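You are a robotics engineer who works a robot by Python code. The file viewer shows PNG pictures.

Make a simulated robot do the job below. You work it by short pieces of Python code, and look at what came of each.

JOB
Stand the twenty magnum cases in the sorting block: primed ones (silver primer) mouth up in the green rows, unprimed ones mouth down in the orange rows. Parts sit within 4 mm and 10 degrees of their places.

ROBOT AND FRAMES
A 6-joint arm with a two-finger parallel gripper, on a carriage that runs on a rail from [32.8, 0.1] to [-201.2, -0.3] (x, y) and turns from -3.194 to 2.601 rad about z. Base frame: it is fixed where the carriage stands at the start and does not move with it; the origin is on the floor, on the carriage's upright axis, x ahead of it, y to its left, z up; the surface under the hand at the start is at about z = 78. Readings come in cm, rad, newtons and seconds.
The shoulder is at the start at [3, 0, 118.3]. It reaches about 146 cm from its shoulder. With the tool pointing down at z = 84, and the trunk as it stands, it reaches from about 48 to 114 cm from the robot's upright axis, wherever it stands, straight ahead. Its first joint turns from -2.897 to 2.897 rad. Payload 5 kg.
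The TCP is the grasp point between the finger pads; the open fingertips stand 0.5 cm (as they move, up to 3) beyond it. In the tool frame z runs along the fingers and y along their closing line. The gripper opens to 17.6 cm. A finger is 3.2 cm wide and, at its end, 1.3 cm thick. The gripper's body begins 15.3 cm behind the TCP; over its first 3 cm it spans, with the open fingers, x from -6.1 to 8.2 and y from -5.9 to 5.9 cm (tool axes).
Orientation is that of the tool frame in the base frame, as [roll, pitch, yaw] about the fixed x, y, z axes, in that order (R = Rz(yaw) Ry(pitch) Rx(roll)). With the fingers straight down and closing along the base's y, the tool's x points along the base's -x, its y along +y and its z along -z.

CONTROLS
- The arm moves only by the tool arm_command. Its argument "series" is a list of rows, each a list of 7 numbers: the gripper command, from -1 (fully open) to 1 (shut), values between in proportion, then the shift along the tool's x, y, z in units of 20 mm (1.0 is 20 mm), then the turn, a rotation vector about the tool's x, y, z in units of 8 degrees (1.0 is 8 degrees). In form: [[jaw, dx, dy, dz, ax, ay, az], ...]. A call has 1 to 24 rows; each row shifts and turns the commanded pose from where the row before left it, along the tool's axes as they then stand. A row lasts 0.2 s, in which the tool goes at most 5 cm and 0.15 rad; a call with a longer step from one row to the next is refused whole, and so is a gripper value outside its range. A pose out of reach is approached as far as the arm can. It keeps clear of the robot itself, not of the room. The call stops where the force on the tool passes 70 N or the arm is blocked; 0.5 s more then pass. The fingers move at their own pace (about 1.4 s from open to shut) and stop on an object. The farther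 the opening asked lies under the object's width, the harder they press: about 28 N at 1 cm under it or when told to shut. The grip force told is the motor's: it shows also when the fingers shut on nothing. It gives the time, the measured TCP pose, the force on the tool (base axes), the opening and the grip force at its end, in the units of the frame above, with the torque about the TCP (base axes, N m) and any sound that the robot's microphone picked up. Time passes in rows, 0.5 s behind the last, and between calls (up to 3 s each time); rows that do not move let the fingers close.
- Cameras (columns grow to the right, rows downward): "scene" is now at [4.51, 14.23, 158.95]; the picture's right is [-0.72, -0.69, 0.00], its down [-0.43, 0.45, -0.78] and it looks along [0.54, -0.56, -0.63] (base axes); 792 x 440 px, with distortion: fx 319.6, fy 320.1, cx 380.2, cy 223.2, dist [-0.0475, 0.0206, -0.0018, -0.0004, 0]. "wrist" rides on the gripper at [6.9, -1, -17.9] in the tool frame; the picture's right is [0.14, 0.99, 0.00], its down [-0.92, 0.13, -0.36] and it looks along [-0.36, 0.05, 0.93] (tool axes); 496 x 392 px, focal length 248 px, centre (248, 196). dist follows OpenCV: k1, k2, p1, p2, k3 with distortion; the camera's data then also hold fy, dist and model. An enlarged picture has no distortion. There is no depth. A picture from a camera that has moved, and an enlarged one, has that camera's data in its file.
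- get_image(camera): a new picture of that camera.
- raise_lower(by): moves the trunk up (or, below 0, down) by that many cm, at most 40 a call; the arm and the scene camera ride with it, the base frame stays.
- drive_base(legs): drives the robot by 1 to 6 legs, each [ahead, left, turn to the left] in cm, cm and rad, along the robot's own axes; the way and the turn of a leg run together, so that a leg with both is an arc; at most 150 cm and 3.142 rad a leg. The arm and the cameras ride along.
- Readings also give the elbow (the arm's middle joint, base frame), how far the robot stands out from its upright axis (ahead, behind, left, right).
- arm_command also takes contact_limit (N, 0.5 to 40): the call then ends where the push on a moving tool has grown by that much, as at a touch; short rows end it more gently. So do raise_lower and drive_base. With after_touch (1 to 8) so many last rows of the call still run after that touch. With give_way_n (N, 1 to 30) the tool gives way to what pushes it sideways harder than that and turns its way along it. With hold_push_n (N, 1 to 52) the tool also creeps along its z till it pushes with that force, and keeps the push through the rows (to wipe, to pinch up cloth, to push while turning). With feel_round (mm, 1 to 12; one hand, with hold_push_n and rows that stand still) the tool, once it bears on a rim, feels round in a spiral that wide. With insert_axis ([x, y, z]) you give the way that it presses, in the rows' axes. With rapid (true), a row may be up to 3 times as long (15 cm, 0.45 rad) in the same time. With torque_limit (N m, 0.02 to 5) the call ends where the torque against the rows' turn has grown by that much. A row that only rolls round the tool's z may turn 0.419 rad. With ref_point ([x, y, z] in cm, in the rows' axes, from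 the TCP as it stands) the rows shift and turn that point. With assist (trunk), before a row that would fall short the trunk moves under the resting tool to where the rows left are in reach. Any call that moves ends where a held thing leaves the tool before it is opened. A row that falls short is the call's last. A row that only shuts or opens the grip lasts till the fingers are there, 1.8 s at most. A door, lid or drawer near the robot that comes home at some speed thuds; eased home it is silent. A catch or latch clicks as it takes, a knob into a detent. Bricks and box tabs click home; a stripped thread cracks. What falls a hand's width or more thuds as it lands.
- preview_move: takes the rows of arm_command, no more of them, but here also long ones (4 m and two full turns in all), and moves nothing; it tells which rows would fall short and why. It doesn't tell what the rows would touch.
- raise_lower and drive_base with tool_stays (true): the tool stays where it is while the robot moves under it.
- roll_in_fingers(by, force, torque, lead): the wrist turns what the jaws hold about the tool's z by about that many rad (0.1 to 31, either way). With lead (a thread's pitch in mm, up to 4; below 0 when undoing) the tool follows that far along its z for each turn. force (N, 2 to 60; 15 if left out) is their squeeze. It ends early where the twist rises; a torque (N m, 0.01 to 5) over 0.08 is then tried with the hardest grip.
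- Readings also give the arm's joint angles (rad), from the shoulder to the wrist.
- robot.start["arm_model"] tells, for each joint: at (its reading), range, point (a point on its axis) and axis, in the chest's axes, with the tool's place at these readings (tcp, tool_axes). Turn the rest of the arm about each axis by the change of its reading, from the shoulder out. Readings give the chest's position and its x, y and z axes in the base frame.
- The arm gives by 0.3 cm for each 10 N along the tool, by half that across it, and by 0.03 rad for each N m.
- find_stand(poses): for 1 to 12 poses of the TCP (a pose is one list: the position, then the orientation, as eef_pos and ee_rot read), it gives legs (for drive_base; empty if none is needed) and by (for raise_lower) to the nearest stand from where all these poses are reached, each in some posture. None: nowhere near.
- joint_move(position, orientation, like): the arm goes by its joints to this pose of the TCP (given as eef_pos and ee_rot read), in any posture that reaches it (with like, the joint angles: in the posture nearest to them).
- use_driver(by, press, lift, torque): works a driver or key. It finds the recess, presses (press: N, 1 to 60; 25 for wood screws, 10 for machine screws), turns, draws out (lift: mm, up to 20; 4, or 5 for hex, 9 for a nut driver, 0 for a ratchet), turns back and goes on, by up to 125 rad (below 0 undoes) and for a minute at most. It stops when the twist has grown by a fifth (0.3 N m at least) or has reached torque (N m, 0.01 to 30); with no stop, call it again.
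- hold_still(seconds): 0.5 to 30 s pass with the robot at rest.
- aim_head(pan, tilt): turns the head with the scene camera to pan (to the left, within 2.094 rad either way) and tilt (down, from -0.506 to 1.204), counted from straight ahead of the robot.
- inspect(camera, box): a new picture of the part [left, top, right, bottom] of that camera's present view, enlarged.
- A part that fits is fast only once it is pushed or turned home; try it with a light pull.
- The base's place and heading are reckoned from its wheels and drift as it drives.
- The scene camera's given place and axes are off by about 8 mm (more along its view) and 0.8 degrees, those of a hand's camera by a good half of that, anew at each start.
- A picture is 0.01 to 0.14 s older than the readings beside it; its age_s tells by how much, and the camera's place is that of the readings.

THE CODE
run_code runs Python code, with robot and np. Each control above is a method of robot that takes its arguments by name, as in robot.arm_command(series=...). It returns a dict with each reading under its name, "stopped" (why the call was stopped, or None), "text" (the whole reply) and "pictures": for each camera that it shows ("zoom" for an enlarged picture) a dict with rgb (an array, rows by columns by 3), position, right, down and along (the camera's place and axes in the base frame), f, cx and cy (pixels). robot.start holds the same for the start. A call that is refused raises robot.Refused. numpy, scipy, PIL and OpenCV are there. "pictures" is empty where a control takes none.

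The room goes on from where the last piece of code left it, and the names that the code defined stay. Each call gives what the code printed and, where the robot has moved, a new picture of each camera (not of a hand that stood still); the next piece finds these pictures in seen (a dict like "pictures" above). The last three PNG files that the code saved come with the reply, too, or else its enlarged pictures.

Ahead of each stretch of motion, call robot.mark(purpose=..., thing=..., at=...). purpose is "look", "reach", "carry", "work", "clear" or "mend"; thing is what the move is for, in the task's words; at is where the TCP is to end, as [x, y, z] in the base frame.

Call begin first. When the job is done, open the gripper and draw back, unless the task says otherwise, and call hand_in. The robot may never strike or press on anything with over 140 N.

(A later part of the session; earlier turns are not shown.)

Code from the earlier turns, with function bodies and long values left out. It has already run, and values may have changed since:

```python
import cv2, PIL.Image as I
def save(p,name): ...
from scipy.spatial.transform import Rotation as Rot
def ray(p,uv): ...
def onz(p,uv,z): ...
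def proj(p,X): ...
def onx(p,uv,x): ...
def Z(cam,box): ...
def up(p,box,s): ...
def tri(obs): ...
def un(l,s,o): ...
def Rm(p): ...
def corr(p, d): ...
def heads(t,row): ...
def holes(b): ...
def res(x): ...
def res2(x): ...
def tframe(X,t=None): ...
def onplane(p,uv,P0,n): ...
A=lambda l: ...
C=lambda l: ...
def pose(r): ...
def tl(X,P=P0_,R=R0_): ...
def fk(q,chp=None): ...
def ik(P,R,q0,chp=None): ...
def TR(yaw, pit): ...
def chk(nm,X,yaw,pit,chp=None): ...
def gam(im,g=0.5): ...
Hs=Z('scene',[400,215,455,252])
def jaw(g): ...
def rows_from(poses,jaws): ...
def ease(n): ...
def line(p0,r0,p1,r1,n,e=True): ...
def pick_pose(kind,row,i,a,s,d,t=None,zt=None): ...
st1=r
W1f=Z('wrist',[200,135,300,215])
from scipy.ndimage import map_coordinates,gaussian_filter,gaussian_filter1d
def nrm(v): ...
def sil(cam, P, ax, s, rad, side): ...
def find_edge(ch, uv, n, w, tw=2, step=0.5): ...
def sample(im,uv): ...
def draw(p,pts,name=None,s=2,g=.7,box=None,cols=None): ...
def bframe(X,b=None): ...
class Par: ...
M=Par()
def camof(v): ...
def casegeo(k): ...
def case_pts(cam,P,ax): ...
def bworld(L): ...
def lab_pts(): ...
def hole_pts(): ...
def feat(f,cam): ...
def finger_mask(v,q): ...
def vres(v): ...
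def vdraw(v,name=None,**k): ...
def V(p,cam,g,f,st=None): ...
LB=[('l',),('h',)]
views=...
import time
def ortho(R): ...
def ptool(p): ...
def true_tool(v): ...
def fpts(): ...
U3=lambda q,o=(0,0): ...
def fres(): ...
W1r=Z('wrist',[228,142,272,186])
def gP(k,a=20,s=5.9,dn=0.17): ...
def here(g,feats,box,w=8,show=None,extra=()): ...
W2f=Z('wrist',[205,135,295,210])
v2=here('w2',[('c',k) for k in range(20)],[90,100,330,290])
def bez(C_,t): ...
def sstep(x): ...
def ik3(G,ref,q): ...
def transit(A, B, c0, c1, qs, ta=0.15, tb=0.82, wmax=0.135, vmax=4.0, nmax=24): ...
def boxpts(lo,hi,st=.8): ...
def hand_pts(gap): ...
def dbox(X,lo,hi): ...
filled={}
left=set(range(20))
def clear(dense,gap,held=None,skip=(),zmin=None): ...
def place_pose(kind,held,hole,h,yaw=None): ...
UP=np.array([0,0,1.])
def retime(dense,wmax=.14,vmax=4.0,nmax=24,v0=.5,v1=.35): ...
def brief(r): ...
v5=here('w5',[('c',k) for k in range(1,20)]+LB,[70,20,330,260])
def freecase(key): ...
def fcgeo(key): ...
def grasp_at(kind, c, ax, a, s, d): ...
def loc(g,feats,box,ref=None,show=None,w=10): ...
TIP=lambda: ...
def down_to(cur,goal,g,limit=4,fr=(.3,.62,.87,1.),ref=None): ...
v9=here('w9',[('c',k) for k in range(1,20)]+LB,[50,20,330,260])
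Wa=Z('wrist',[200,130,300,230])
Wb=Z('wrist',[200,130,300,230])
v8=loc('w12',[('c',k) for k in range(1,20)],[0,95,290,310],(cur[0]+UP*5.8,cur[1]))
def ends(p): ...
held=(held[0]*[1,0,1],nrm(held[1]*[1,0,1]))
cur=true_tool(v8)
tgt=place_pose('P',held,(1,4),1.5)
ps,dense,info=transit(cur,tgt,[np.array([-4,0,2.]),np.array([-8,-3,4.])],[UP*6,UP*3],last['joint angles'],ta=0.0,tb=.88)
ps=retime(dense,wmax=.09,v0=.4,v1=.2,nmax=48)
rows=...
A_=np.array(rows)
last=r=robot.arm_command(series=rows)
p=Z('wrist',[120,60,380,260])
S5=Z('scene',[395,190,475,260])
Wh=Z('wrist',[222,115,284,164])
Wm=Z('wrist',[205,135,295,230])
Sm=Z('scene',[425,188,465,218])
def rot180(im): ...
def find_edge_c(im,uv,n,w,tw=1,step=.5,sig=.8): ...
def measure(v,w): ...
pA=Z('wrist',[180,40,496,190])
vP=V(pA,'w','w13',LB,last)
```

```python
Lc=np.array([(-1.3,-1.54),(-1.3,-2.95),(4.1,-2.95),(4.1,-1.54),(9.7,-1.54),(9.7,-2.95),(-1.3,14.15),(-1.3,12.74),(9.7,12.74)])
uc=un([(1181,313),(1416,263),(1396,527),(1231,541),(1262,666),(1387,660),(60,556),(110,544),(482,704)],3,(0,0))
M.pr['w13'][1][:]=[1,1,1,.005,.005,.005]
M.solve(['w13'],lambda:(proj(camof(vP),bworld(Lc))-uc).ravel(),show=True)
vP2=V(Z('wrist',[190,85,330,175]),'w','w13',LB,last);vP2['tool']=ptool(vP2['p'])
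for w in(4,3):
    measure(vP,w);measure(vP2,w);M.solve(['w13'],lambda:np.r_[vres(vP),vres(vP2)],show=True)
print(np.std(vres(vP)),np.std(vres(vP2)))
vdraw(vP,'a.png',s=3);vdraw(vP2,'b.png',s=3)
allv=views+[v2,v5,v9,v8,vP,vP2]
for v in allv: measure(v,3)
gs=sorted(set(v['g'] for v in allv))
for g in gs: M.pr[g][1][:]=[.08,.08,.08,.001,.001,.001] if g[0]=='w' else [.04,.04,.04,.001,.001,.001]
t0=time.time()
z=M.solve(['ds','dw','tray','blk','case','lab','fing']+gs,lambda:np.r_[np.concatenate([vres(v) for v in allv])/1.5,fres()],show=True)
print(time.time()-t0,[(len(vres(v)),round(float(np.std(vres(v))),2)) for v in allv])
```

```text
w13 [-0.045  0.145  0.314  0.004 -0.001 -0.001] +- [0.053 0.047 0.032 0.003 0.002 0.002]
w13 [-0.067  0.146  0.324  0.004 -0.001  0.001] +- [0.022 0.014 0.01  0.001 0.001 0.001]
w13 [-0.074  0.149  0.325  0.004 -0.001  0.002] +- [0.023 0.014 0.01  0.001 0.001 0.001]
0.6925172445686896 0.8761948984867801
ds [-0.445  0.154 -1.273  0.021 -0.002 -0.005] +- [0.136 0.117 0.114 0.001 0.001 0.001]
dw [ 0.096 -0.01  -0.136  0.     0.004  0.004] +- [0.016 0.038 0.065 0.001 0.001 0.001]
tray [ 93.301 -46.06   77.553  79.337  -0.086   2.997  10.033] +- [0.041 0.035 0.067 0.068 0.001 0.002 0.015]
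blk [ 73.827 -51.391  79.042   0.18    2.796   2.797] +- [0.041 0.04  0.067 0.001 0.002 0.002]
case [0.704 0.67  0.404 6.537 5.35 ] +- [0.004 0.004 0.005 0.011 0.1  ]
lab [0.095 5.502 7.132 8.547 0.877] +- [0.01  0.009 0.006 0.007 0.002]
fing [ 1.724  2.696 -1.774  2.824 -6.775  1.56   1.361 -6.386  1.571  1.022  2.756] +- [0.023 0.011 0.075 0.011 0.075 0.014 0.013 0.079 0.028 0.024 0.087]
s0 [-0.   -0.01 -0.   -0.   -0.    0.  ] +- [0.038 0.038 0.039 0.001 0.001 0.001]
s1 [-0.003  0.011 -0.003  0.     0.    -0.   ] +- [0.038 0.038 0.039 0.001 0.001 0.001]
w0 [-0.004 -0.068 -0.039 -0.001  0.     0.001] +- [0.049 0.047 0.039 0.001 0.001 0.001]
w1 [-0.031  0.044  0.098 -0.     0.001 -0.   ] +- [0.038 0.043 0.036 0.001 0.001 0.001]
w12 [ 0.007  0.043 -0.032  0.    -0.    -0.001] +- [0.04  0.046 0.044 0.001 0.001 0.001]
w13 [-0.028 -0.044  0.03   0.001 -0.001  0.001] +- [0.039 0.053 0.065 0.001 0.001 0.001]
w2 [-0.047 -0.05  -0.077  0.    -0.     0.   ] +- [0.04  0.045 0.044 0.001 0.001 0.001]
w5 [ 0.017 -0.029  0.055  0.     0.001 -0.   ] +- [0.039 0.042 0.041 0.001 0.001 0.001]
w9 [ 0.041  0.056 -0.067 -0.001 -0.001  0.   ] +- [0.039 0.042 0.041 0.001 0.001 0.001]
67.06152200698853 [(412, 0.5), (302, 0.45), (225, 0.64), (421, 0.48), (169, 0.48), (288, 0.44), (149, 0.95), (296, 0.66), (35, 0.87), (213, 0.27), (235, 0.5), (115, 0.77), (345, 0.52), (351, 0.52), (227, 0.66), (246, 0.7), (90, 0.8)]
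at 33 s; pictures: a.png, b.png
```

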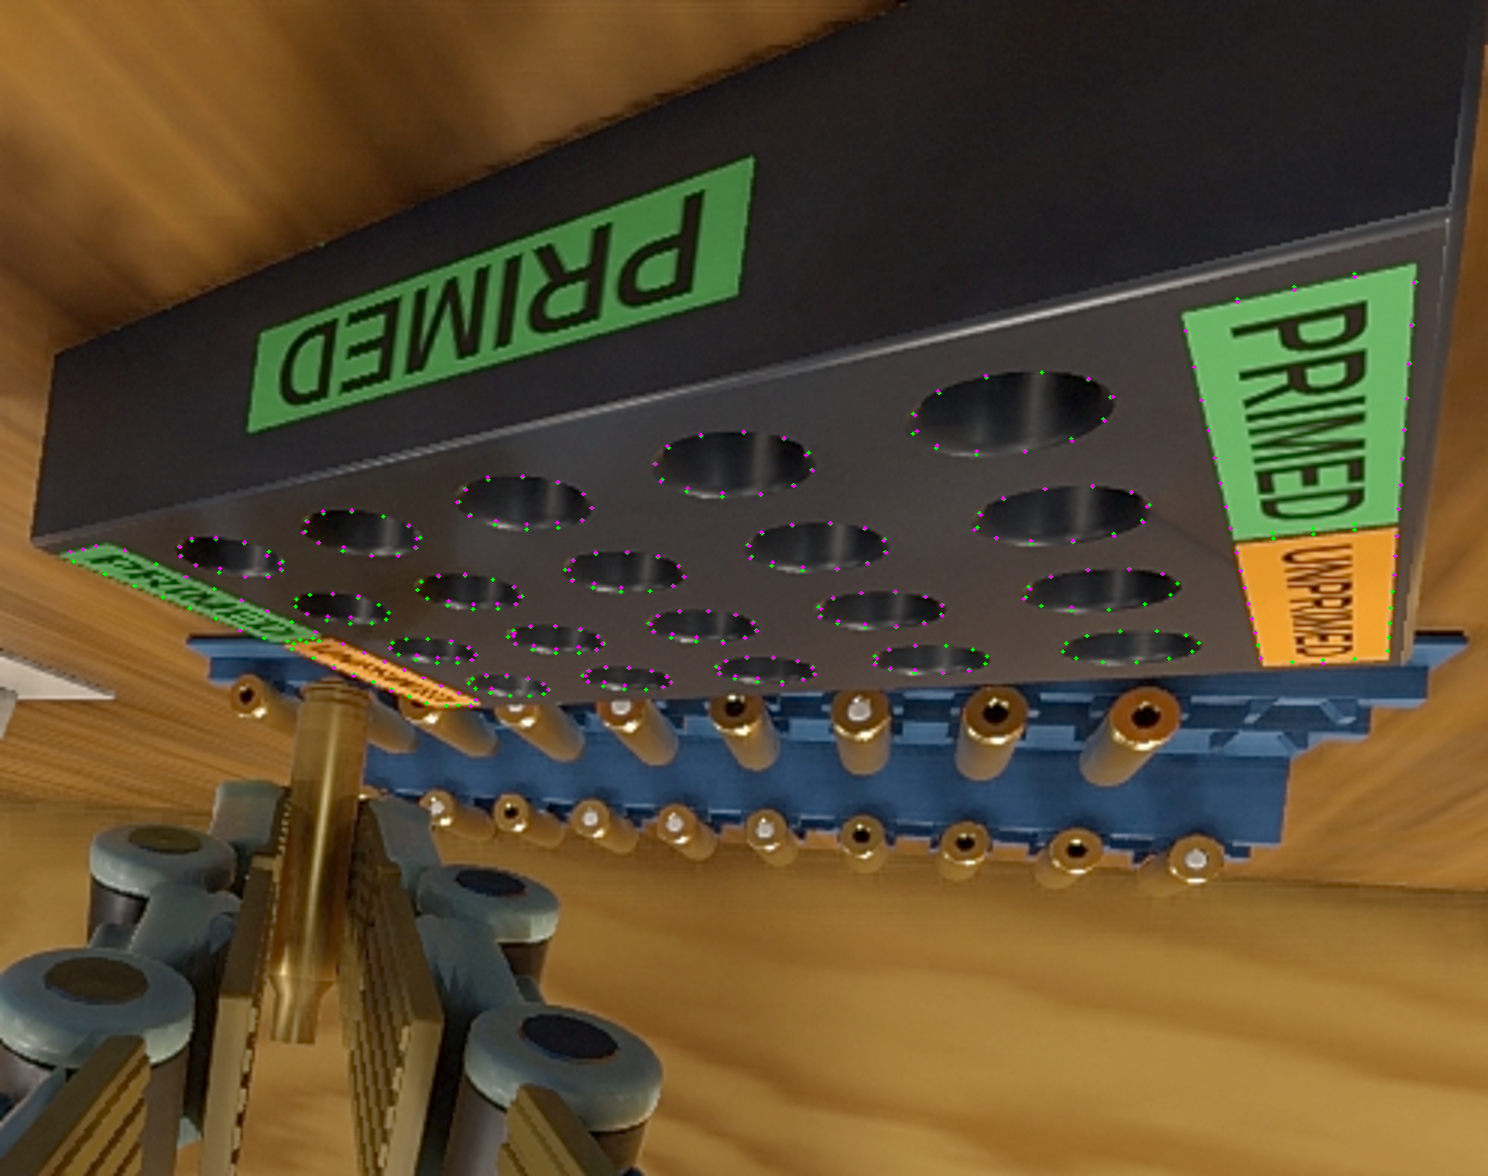

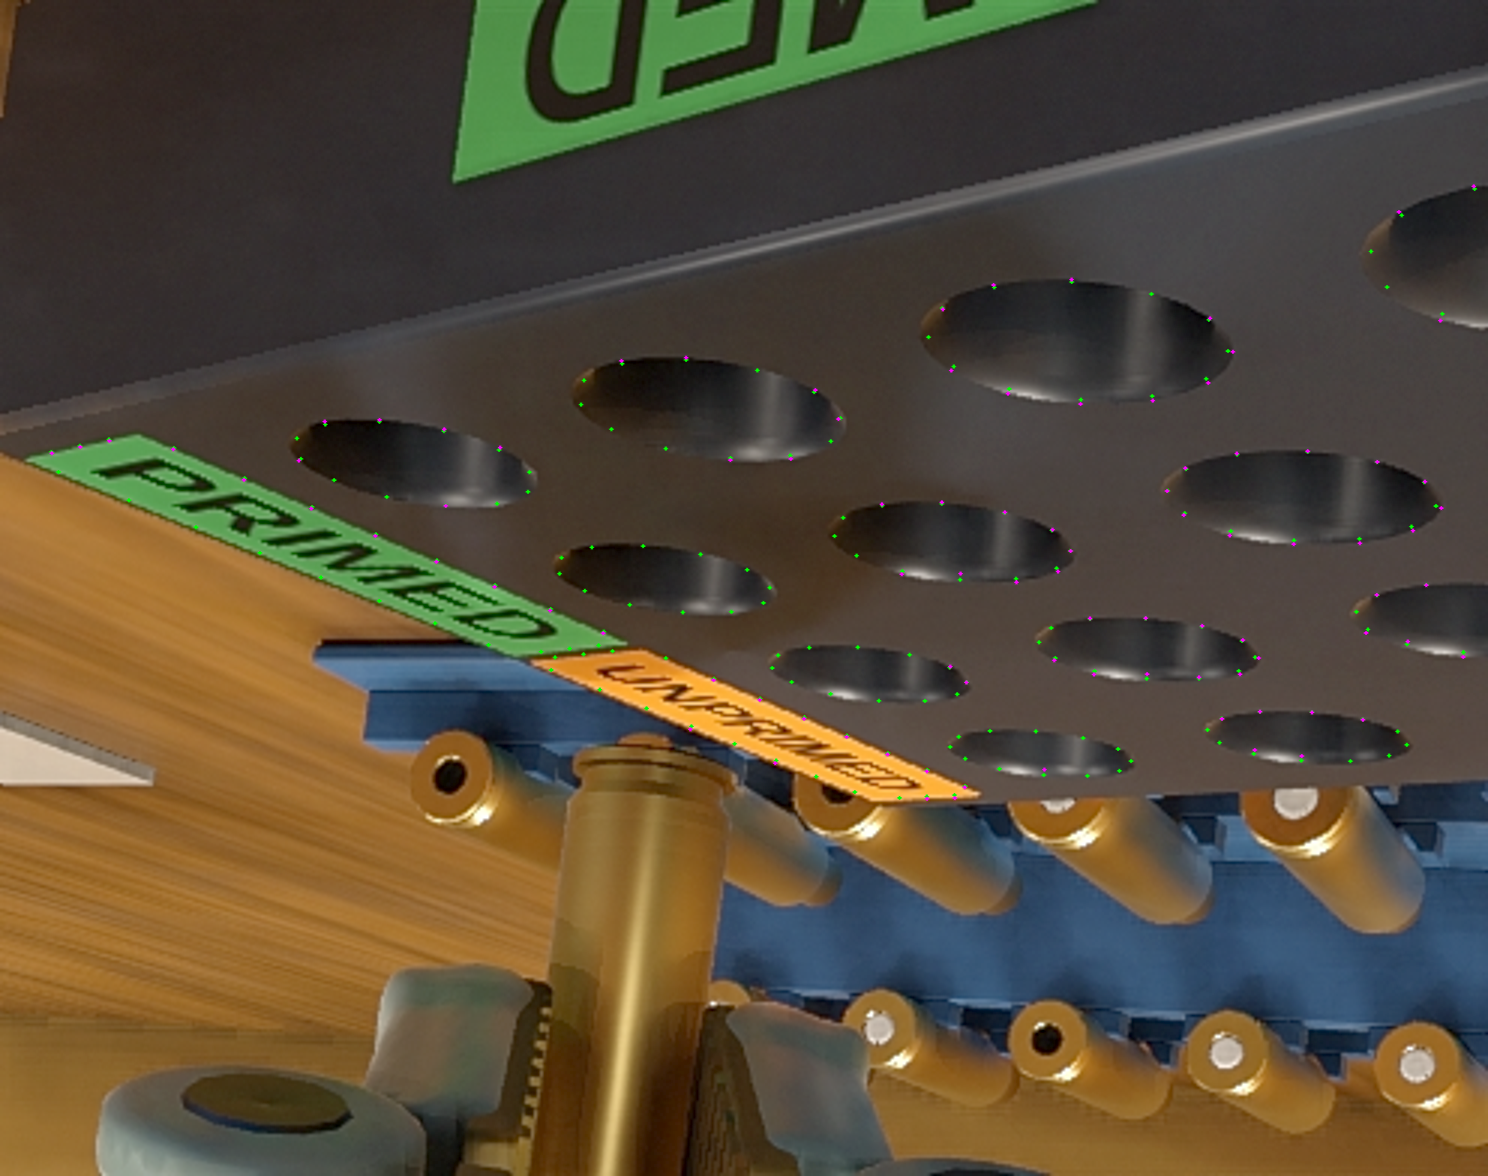

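```python
ZT=2.81;tp=M.v['tray'].copy();bp=M.v['blk'].copy()
M.add('prof',[.675,.695,.66,.41,6.54,5.35],.05)
def fine_pts(cam,P,ax,smax=5.2,smin=0):
    rr,r0,r1,rn,L,sh_=M.v['prof'];sb_=np.linspace(max(.6,smin),smax,10)
    S_=np.r_[.075,.085,sb_,5.95,6.15,6.35];rad=np.r_[rr,rr,r0+(r1-r0)*(sb_-.6)/4.7,rn,rn,rn]
    X=[sil(cam,P,ax,S_,rad,1),sil(cam,P,ax,S_,rad,-1)];T=[np.tile(ax,(2*len(S_),1))];In=[P+S_[:,None]*ax]*2
    for s_,r_,sg,an in((0,rr-.015,-1,np.linspace(-1.1,1.1,9)),(L,rn,1,np.linspace(-.9,.9,7)),(sh_,r1,0,np.linspace(-.8,.8,7))):
        Cn=P+s_*ax;w=cam-Cn;al=w@ax;e=nrm(w-al*ax);n=np.cross(ax,e);f_=-1 if al*sg>0 else 1
        X.append(Cn+r_*(f_*np.cos(an)[:,None]*e+np.sin(an)[:,None]*n));T.append(np.cos(an)[:,None]*n-f_*np.sin(an)[:,None]*e);In.append(np.tile(P+3*ax,(len(an),1)))
    return np.concatenate(X),np.concatenate(T),np.concatenate(In)
_feat=feat
def feat(f,cam): return f[1](cam) if f[0] in'xy' else _feat(f,cam)
M.add('cc',[0,0,0],np.array([.1,.1,.01]))
def cal0(cam):
    c,u=casegeo(0);x=M.v['cc'];v=np.cross(u,UP);return fine_pts(cam,c+u*x[0]+v*x[1],nrm(u+v*x[2]),smax=3.0)
cv_=[V(p,'w',g,[('y',cal0)],st1) for p,g in((W1r,'w1'),(W1f,'w1'),(W2f,'w2'))]
for w in(5,3):
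    for v in cv_: measure(v,w)
    M.solve(['prof','cc'],lambda:np.concatenate([vres(v) for v in cv_])/.4,show=True)
print([(len(vres(v)),np.std(vres(v)).round(2)) for v in cv_]);vdraw(cv_[2],'a.png',s=3,box=(120,0,380,392))
def inhand(g,pics,guess,smax=1.9,smin=0,show=None,extra=None,sd=(.2,.05,.15,.08,.01)):
    c,ax=guess;M.add('ih',[c[0],0,c[2],np.arctan2(-ax[2],-ax[0]),0],np.array(sd))
    def geo():
        x=M.v['ih'];return x[:3].copy(),nrm(np.array([-np.cos(x[3]),x[4],-np.sin(x[3])]))
    vs_=[V(p,'w',g,[],last) for p in pics]
    def fn(cam):
        P,R=true_tool(vs_[0]);c,ax=geo();return fine_pts(cam,P+R@c,R@ax,smax,smin)
    for v in vs_: v['f']=[('y',fn)]
    for w in(9,4,2.5):
        for v in vs_: measure(v,w*max(1,v['p']['f']/1400))
        M.solve(['ih'],lambda:np.r_[np.concatenate([vres(v) for v in vs_])/.5,extra(geo) if extra else []])
    print('  in hand',M.v['ih'].round(3),'+-',M.sd['ih'].round(3),[(len(vres(v)),float(np.std(vres(v)).round(2))) for v in vs_])
    if show:
        ims=[vdraw(v,s=2,box=(100,0,400,392),g=.55) for v in vs_];save(np.hstack(ims),show)
    return geo()
h0=(held[0]+[0,0,.19],held[1]);print(h0,np.arctan2(-h0[1][2],-h0[1][0]))
inhand('w12',[Wa],h0);inhand('w12',[Wb],h0)
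h1=inhand('w13',[Wh,Wm],h0,show='b.png')
vS=V(Z('scene',[395,190,475,260]),'s','s13',LB+[('c',k) for k in range(1,8)]);measure(vS,4);M.solve(['s13'],lambda:vres(vS)/1.5,show=True)
P,R=true_tool(vP);q=camof(V(Sm,'s','s13',[]));fp=np.array(list(fpts().values()));fp[:,1]-=np.sign(fp[:,1])*.25;fp[:,0]*=-1
draw(q,[proj(q,P+fp@R.T),proj(q,P+R@(h1[0]+h1[1]*6.54)),proj(q,P+R@(h0[0]+h0[1]*6.54))],'c.png',s=2,box=(100,0,700,441))
```

```text
prof [0.671 0.684 0.644 0.436 6.524 5.328] +- [0.002 0.002 0.005 0.003 0.003 0.003]
cc [ 0.    -0.    -0.001] +- [0.002 0.001 0.001]
prof [0.671 0.679 0.652 0.435 6.532 5.337] +- [0.002 0.002 0.004 0.003 0.003 0.003]
cc [-0.009 -0.003 -0.   ] +- [0.002 0.001 0.001]
[(33, np.float64(0.62)), (53, np.float64(0.59)), (50, np.float64(0.74))]
(array([3.171, 0.   , 3.668]), array([-0.925,  0.   , -0.379])) 0.3884755632902803
  in hand [ 3.038 -0.003  3.897  0.413 -0.   ] +- [0.009 0.004 0.018 0.01  0.001] [(49, 0.39)]
  in hand [ 3.054 -0.002  4.017  0.414 -0.002] +- [0.009 0.003 0.018 0.01  0.001] [(51, 0.42)]
  in hand [ 3.217 -0.006  3.704  0.379 -0.001] +- [0.007 0.002 0.016 0.008 0.001] [(26, 0.42), (53, 0.57)]
s13 [-0.007  0.01  -0.028  0.     0.     0.   ] +- [0.061 0.059 0.061 0.001 0.001 0.001]
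at 33 s; pictures: a.png, b.png, c.png
```

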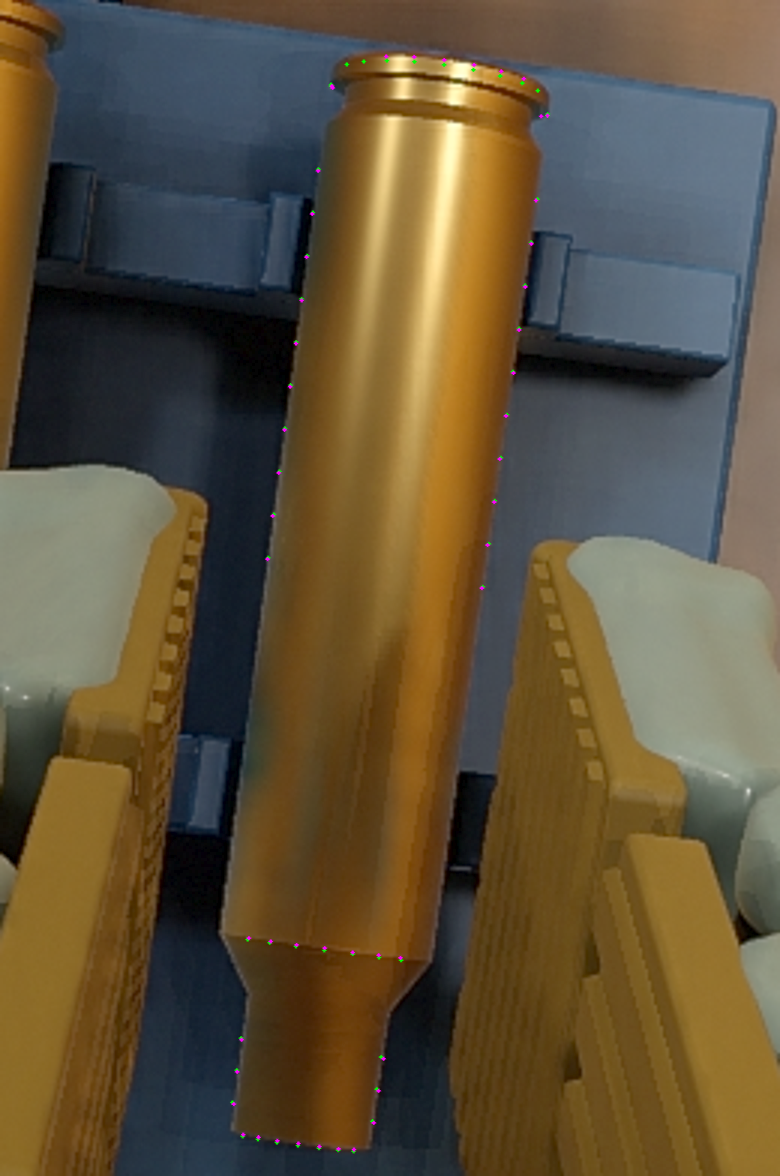

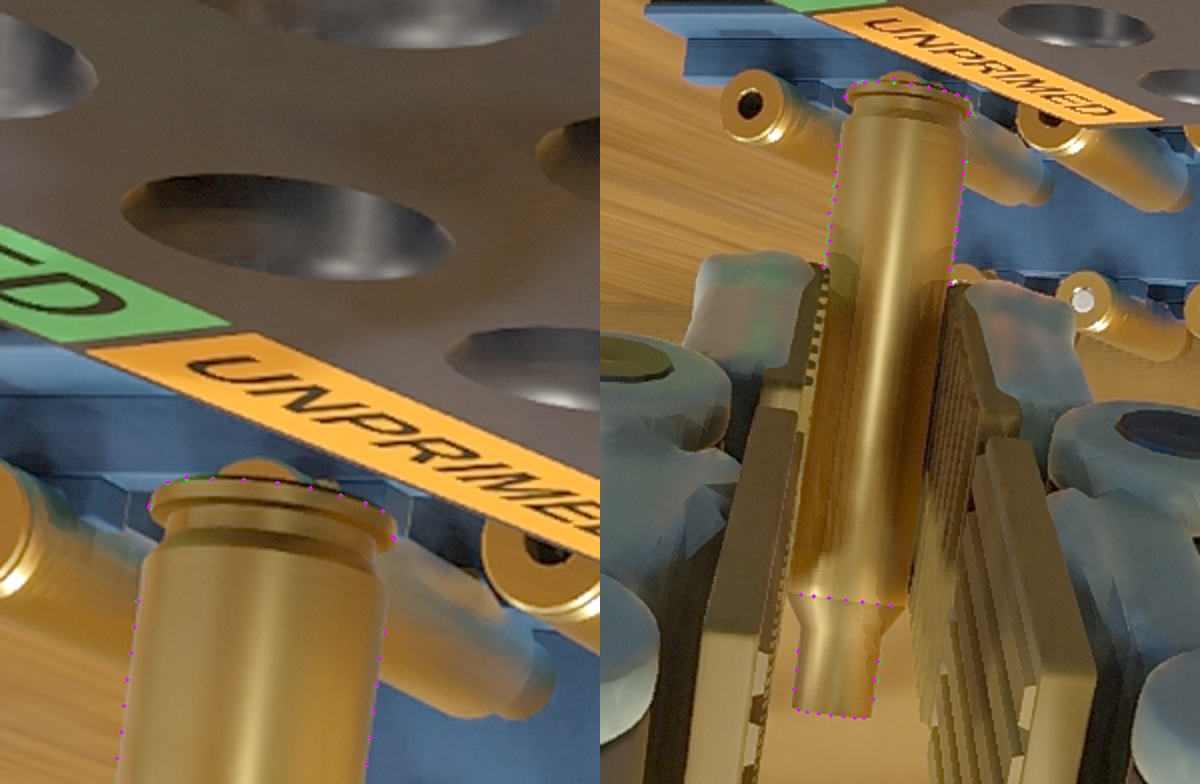

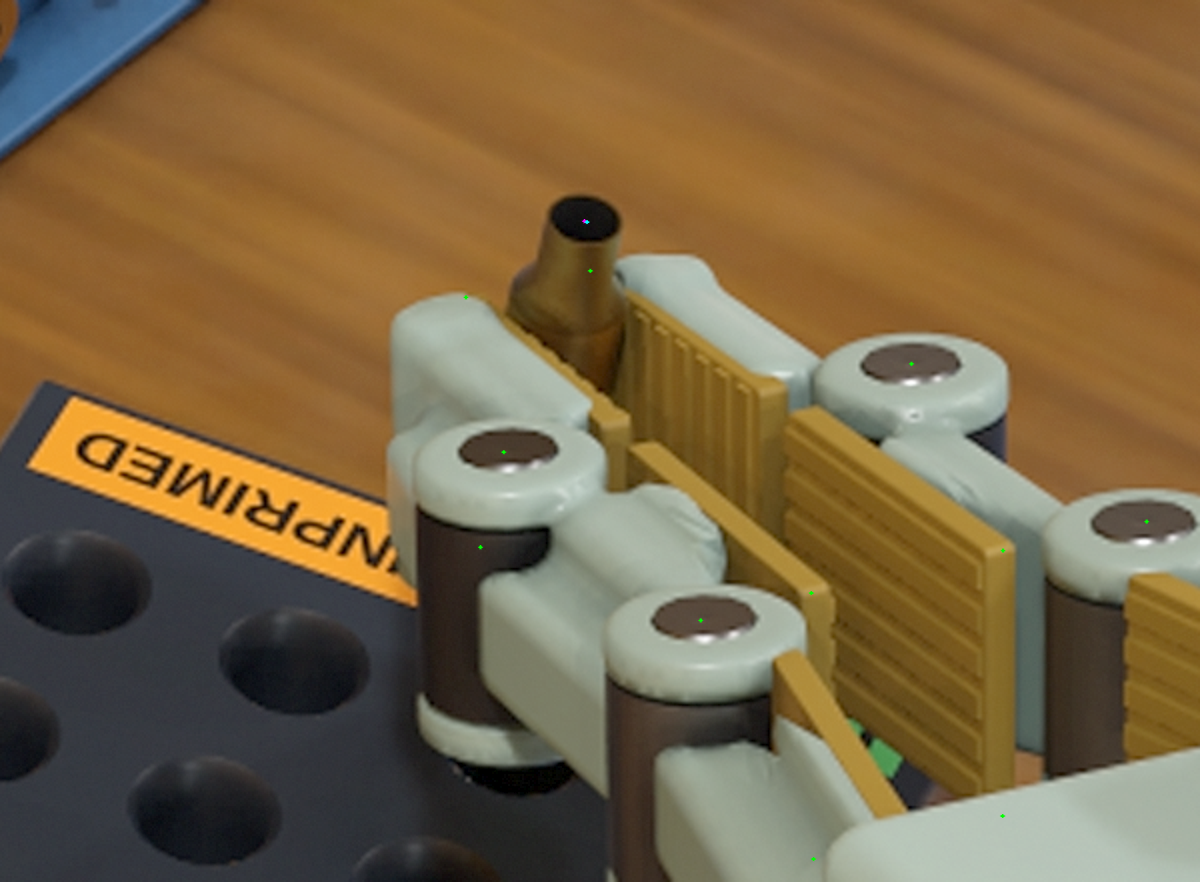

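```python
held=h1;cur=true_tool(vP);H=holes(M.v['blk'])
def rep(tool,held,hole,kind):
    P,R=tool;c,ax=held;lo=P+R@(c if kind=='P' else c+ax*6.54);u_=R@ax*(1 if kind=='P' else -1);e=lo-holes(M.v['blk'])[hole]
    f=nrm(R[:,2]*[1,1,0]);print('  low end - hole: fwd %.3f lat %.3f z %.3f  tilt fwd %.1f lat %.1f deg'%(e@f,e@R[:,1],e[2],np.degrees(u_@f),np.degrees(u_@R[:,1])));return e
e=rep(cur,held,(1,4),'P')
def lower(cur,e,hs,limit=3,g=1):
    ps=[cur]+[(cur[0]-e+UP*h,cur[1]) for h in hs]
    return robot.arm_command(series=rows_from(ps,[g]*len(hs)),contact_limit=limit)
last=r=lower(cur,e,[1.0,.5,0,-.5,-1.0,-1.4,-1.6]);brief(r)
def locb(g,boxes,feats=LB,ref=None,show=None):
    vs_=[V(Z('wrist',b),'w',g,feats,last) for b in boxes];M.pr[g][1][:]=[.12,.12,.12,.0015,.0015,.0015]
    for v in vs_: v['tool']=ptool(v['p'])
    for w in(7,4,3):
        for v in vs_: measure(v,w)
        M.solve([g],lambda:np.concatenate([vres(v) for v in vs_])/1.2)
    print(g,[(len(vres(v)),float(np.std(vres(v)).round(2))) for v in vs_],M.v[g].round(3))
    if show: vdraw(vs_[0],show,s=2)
    return vs_[0]
v=locb('w14',[[180,60,496,230],[190,100,330,190]],show='a.png');rep(true_tool(v),held,(1,4),'P')
p=Z('wrist',[205,125,295,230]);save(gam(up(p,(0,0,496,392),2),.55),'b.png')
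save(gam(Z('scene',[415,188,470,230])['rgb'],.7),'c.png')
```

```text
low end - hole: fwd 0.522 lat 0.153 z 1.388  tilt fwd 0.3 lat -0.1 deg
34.6 pos [76.47, -60.63, 81.81] F [0.2, -0.3, 0.1] gap 1.31 27.5 stop: None q [0.447, 1.183, 0.0, 2.409, -0.497, -1.578, -0.229] chest [29.94, 0.14, 118.21] {}
w14 [(12, 0.66), (13, 0.75)] [-0.06   0.036 -0.084 -0.001 -0.    -0.   ]
  low end - hole: fwd -0.241 lat -0.184 z -1.371  tilt fwd 0.3 lat -0.1 deg
at 35 s; pictures: scene, wrist, a.png, b.png, c.png
```

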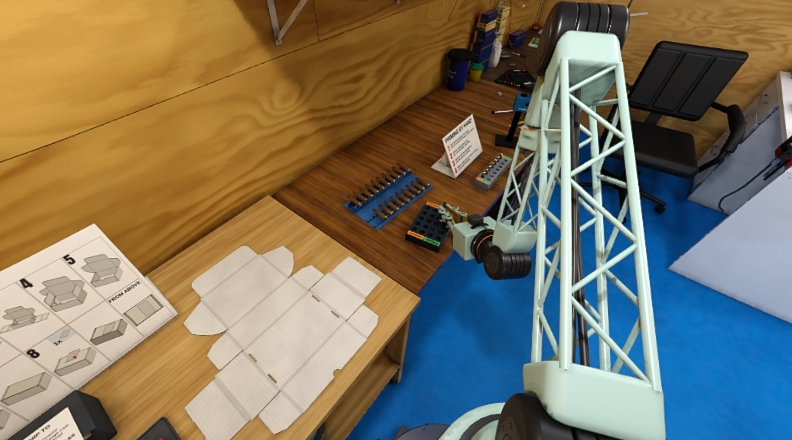

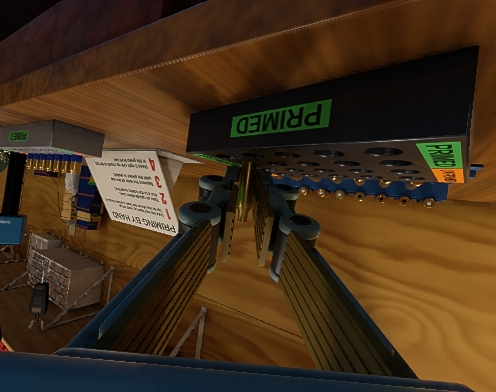

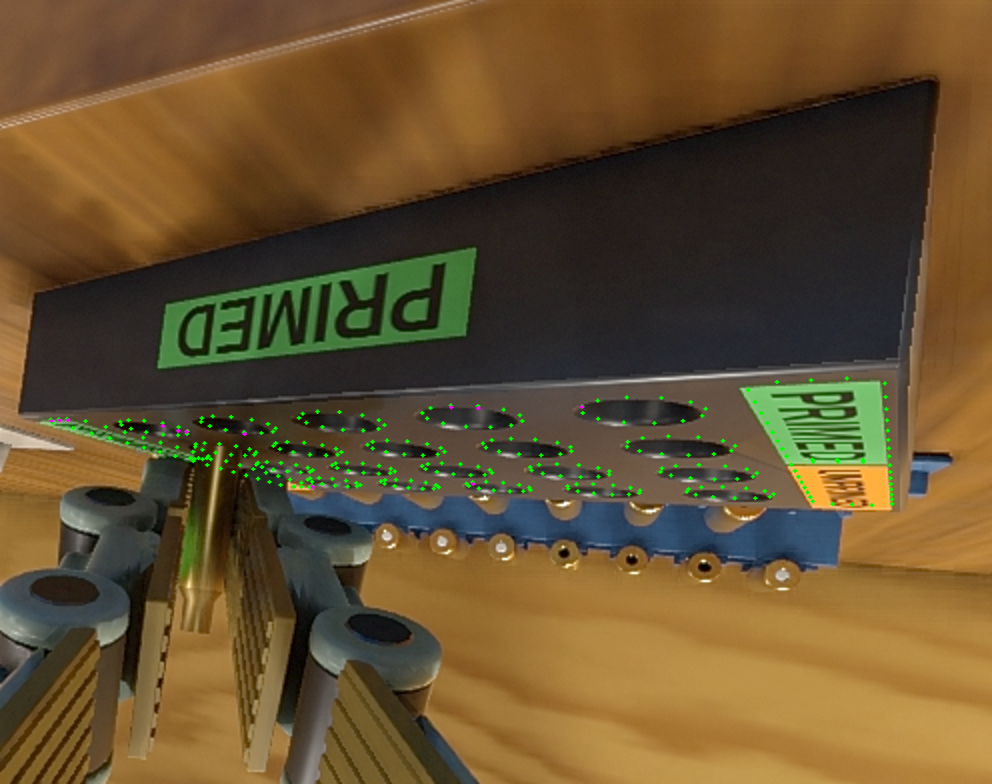

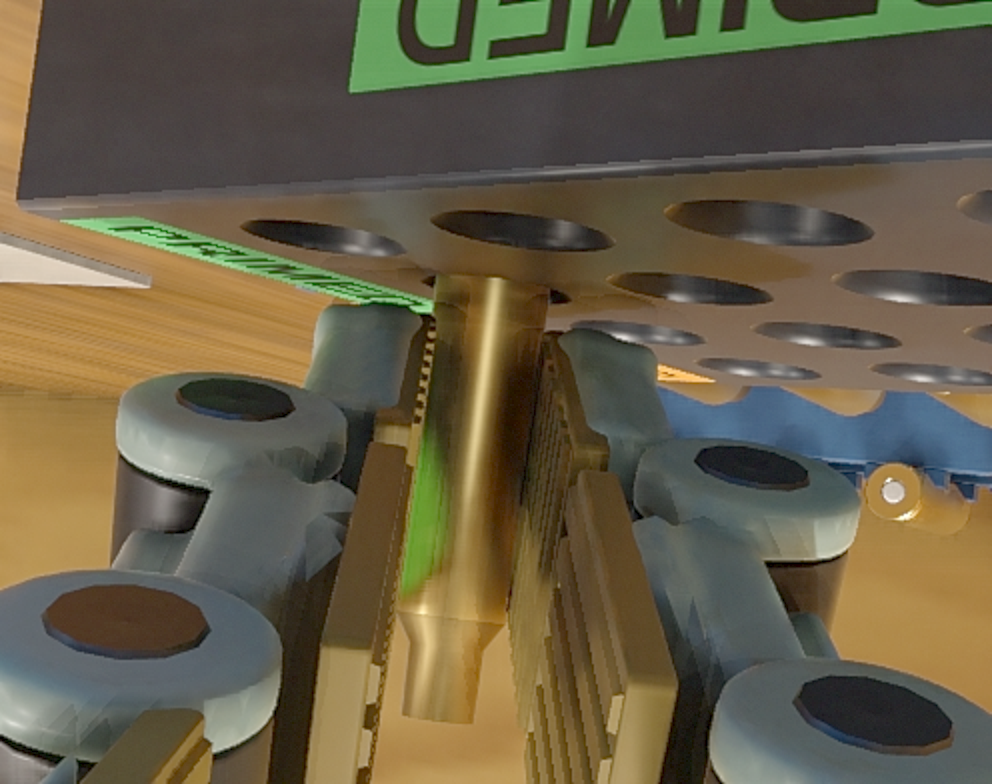

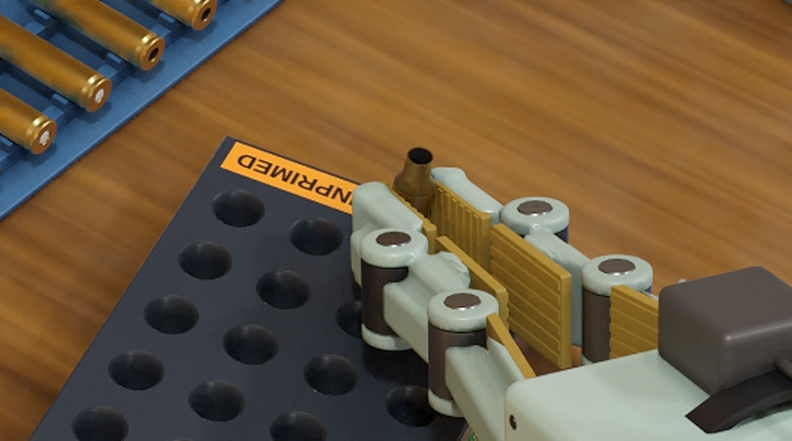

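```python
vlow=v
robot.mark(purpose='clear',thing='primed magnum case',at=list(map(float,last['eef_pos'])))
last=r=robot.arm_command(series=[[jaw(2.1),0,0,0,0,0,0]]);print(r['text'])
p=Z('wrist',[205,125,295,230]);save(gam(up(p,(0,0,496,392),2),.55),'b.png');Wrel=p
Srel=Z('scene',[395,190,475,260]);save(gam(Z('scene',[415,188,470,230])['rgb'],.7),'c.png')
```

```text
time_s: 35.1
eef_pos: [76.46, -60.63, 81.83]
ee_rot: [-3.132, 1.183, 2.547]
ft_force: [-0.2, -0.3, -0.2]
mean force: [-0.04, -0.19, -0.18]
torque: [0.03, -0.01, 0.05]
finger_gap: 2.06
grasp_force: 0.1
joint angles: [0.445, 1.183, 0.0, 2.41, -0.496, -1.578, -0.229]
elbow: [57.9, -58.17, 138.67]
joints allow a turn about the tool's z of: [3.142, -2.793]
trunk travel left (down, up): [-15.0, 20.0]
robot x, y, heading: [29.52, 0.18, -0.7]
stands out: [78.1, 203.2, 34.6, 173.9]
chest position: [29.93, 0.14, 118.21]
chest axes: [[0.7666, -0.6421, 0.0], [0.6421, 0.7666, 0.0], [0.0, 0.0, 1.0]]
head pan, tilt: [-0.199, 0.85]
at 35 s; pictures: scene, wrist, b.png, c.png
```

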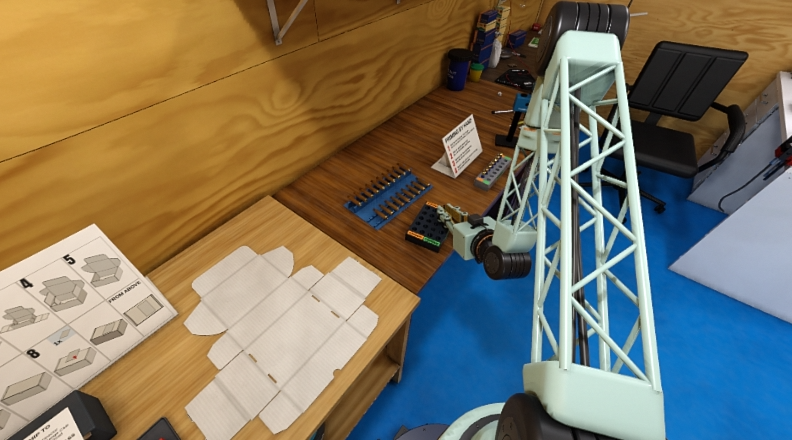

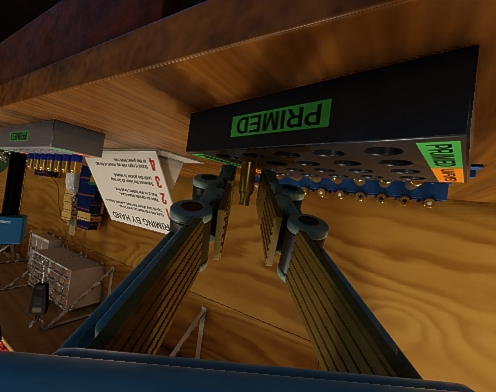

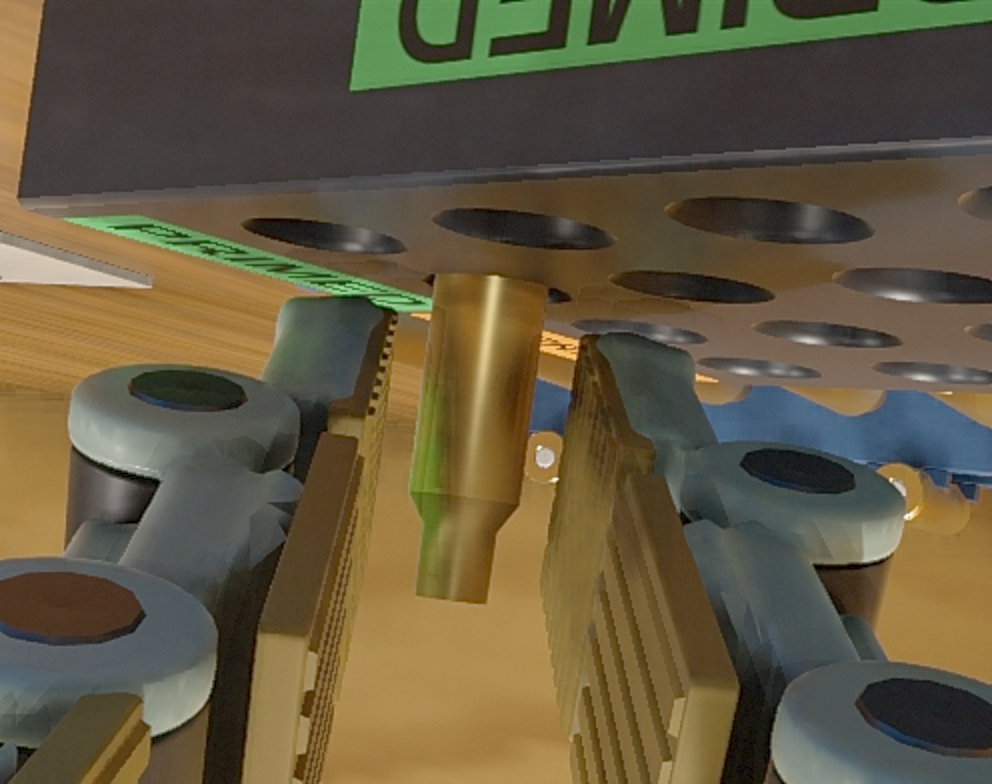

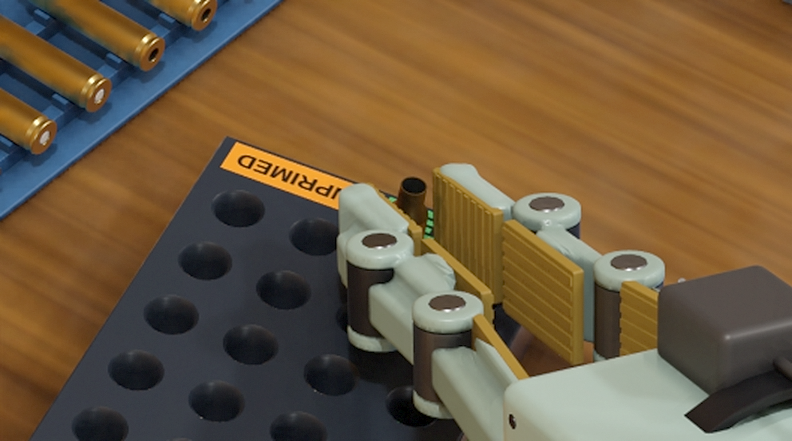

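```python
HD=2.8;filled[(1,4)]='P'
M.add('plate',[-.5,15.2,-2.2,29.2,-1.6],np.array([.3,1,.3,.3,.15]));M.add('flab',[-1.8,2.2,9.0,-2.3,-.8],np.array([.2,1,1,.5,.5]))
def tworld(L):
    t=M.v['tray'];u=np.array([np.cos(t[4]),np.sin(t[4]),0]);v=np.array([np.sin(t[4]),-np.cos(t[4]),0]);return t[:3]+L[:,:1]*u+L[:,1:2]*v+L[:,2:3]*UP
def plate_pts():
    s0,s1,v0,v1,z=M.v['plate'];X=[];T=[]
    for vv in np.r_[-1.5,np.arange(9)*3+1.5,28.5]:
        for dv in(-.3,.3): X.append((s0,vv+dv,z));T.append((0,1,0))
    for ss in(0,.3,2,2.5,3,3.5,5.5,6,6.5,7,7.5,8,8.5):
        for vv in(v0,v1): X.append((ss,vv,z));T.append((1,0,0))
    X=np.array(X);W=tworld(X);In=np.c_[np.clip(X[:,0],.5,14),np.clip(X[:,1],-1,28),X[:,2]];In[22:,0]=X[22:,0];In[:22,1]=X[:22,1]
    return W,tworld(X+np.array(T))-W,tworld(In)
def flab_pts():
    s_,v0,v1,z0,z1=M.v['flab'];X=[];T=[];In=[]
    for t in np.linspace(.04,.96,14):
        for z in(z0,z1): X.append((s_,v0+(v1-v0)*t,z));T.append((0,1,0));In.append((s_,X[-1][1],(z0+z1)/2))
    for t in np.linspace(.15,.85,6):
        for v in(v0,v1): X.append((s_,v,z0+(z1-z0)*t));T.append((0,0,1));In.append((s_,(v0+v1)/2,X[-1][2]))
    f=lambda L:bworld(L[:,:2])+L[:,2:]*UP;X=np.array(X);return f(X),f(X+np.array(T))-f(X),f(np.array(In))
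def feat(f,cam):
    if f[0] in'xy': return f[1](cam)
    if f[0]=='p': return plate_pts()
    if f[0]=='f': return flab_pts()
    return _feat(f,cam)
def occl(v,q,mk):
    H=holes(M.v['blk']);an=np.arange(10)*np.pi/5;ring=np.c_[np.cos(an),np.sin(an),0*an]*.85
    for h in v.get('filled',()):
        X=np.r_[H[h]+ring,H[h]+ring+UP*3.9]
        if ((X-q['position'])@q['along']).min()>1: cv2.fillConvexPoly(mk,cv2.convexHull(proj(q,X).astype(np.int32)),1)
    return mk
def measure(v,w):
    q=camof(v);im=q['rgb'].astype(float);v['m']=[];mk=finger_mask(v,q);mk2=occl(v,q,mk.copy())
    lum=np.sqrt(im.mean(2))*16;sq=np.sqrt(im)*16;rb=sq[...,0]-sq[...,2]*.9
    for f in v['f']:
        X,T,In=feat(f,q['position']);front=(X-q['position'])@q['along']>3
        uv=proj(q,X);t=nrm(proj(q,X+.01*T)-uv);n=np.c_[-t[:,1],t[:,0]];n*=np.sign(np.sum(n*(uv-proj(q,In)),1))[:,None]
        if f[0] in'hy': off,st=find_edge_c(im,uv,n,w,tw=1)
        else: off,st=find_edge({'c':rb,'x':rb,'l':lum,'f':lum,'p':-rb}[f[0]],uv,n,w,tw=2)
        e=uv+off[:,None]*n;ci,co=sample(im,e-2.5*n),sample(im,e+3*n)
        if f[0] in'cx': ok=(st>7)&(ci[:,0]>1.25*ci[:,2])&(co[:,0]<1.25*co[:,2]+4)
        elif f[0] in'lf': ok=(st>9)&(ci.max(1)>45)&(ci[:,2]<.75*ci.max(1))&(co.max(1)<.7*ci.max(1))&(np.ptp(co,axis=1)<32)
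        elif f[0]=='h': ok=(st>3)&(np.ptp(ci,axis=1)<22)&(np.ptp(co,axis=1)<28)
        elif f[0]=='p': ok=(st>6)&(ci[:,2]>ci[:,0])&(co[:,0]>1.2*co[:,2])
        else: ok=st>4
        if f[0]!='y':
            ii=np.clip(e.round().astype(int),0,[im.shape[1]-1,im.shape[0]-1]);ok&=mk2[ii[:,1],ii[:,0]]==0
        ok&=front
        if ok.sum(): v['m'].append((f,np.where(ok)[0],e[ok],n[ok]))
q=camof(vP);b=M.v['blk'];ub=np.array([np.cos(b[3]),np.sin(b[3]),0])
cs_=bframe(onplane(q,un([(754,156),(738,295),(262,333),(247,432)],3,(0,0)),b[:3]-1.8*ub,ub),b);print(cs_)
M.v['flab'][1:]=[cs_[:2,1].mean(),cs_[2:,1].mean(),cs_[[0,2],2].mean(),cs_[[1,3],2].mean()];M.pr['flab'][0][:]=M.v['flab']
vf=V(pA,'w','w13',[('f',)],last);vf['gap']=9;vlow['f']=LB+[('f',)];M.v['w14'][:]=0;vsf=V(Hs,'s','s0',[('f',)])
pl=[dict(v,f=[('p',)]) for v in(views[0],views[3],views[7],v2,v5,v9,v8)]
for w in(7,4,3):
    for v in pl+[vf,vlow]: measure(v,w)
    M.solve(['plate','flab','w14'],lambda:np.concatenate([vres(v) for v in pl+[vf,vlow]])/1.0,show=w==3)
print([(len(vres(v)),float(np.std(vres(v)).round(2))) for v in pl+[vf,vlow]])
rep(true_tool(vlow),held,(1,4),'P');vdraw(vlow,'a.png');vdraw(pl[5],'b.png')
```

```text
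[[-1.8    2.129 -2.332]
 [-1.8    2.119 -0.909]
 [-1.8    9.105 -2.327]
 [-1.8    9.151 -0.927]]
plate [-0.585 15.2   -2.307 29.37  -1.628] +- [0.007 1.    0.011 0.021 0.017]
flab [-1.834  2.112  9.125 -2.311 -0.895] +- [0.047 0.026 0.061 0.034 0.027]
w14 [ 0.07  -0.01   0.012 -0.001  0.    -0.001] +- [0.027 0.021 0.035 0.001 0.001 0.001]
[(38, 0.27), (48, 0.14), (22, 0.16), (13, 0.43), (36, 0.16), (34, 0.17), (16, 0.14), (40, 0.07), (127, 0.59)]
  low end - hole: fwd -0.155 lat -0.048 z -1.446  tilt fwd 0.3 lat -0.1 deg
at 35 s; pictures: a.png, b.png
```

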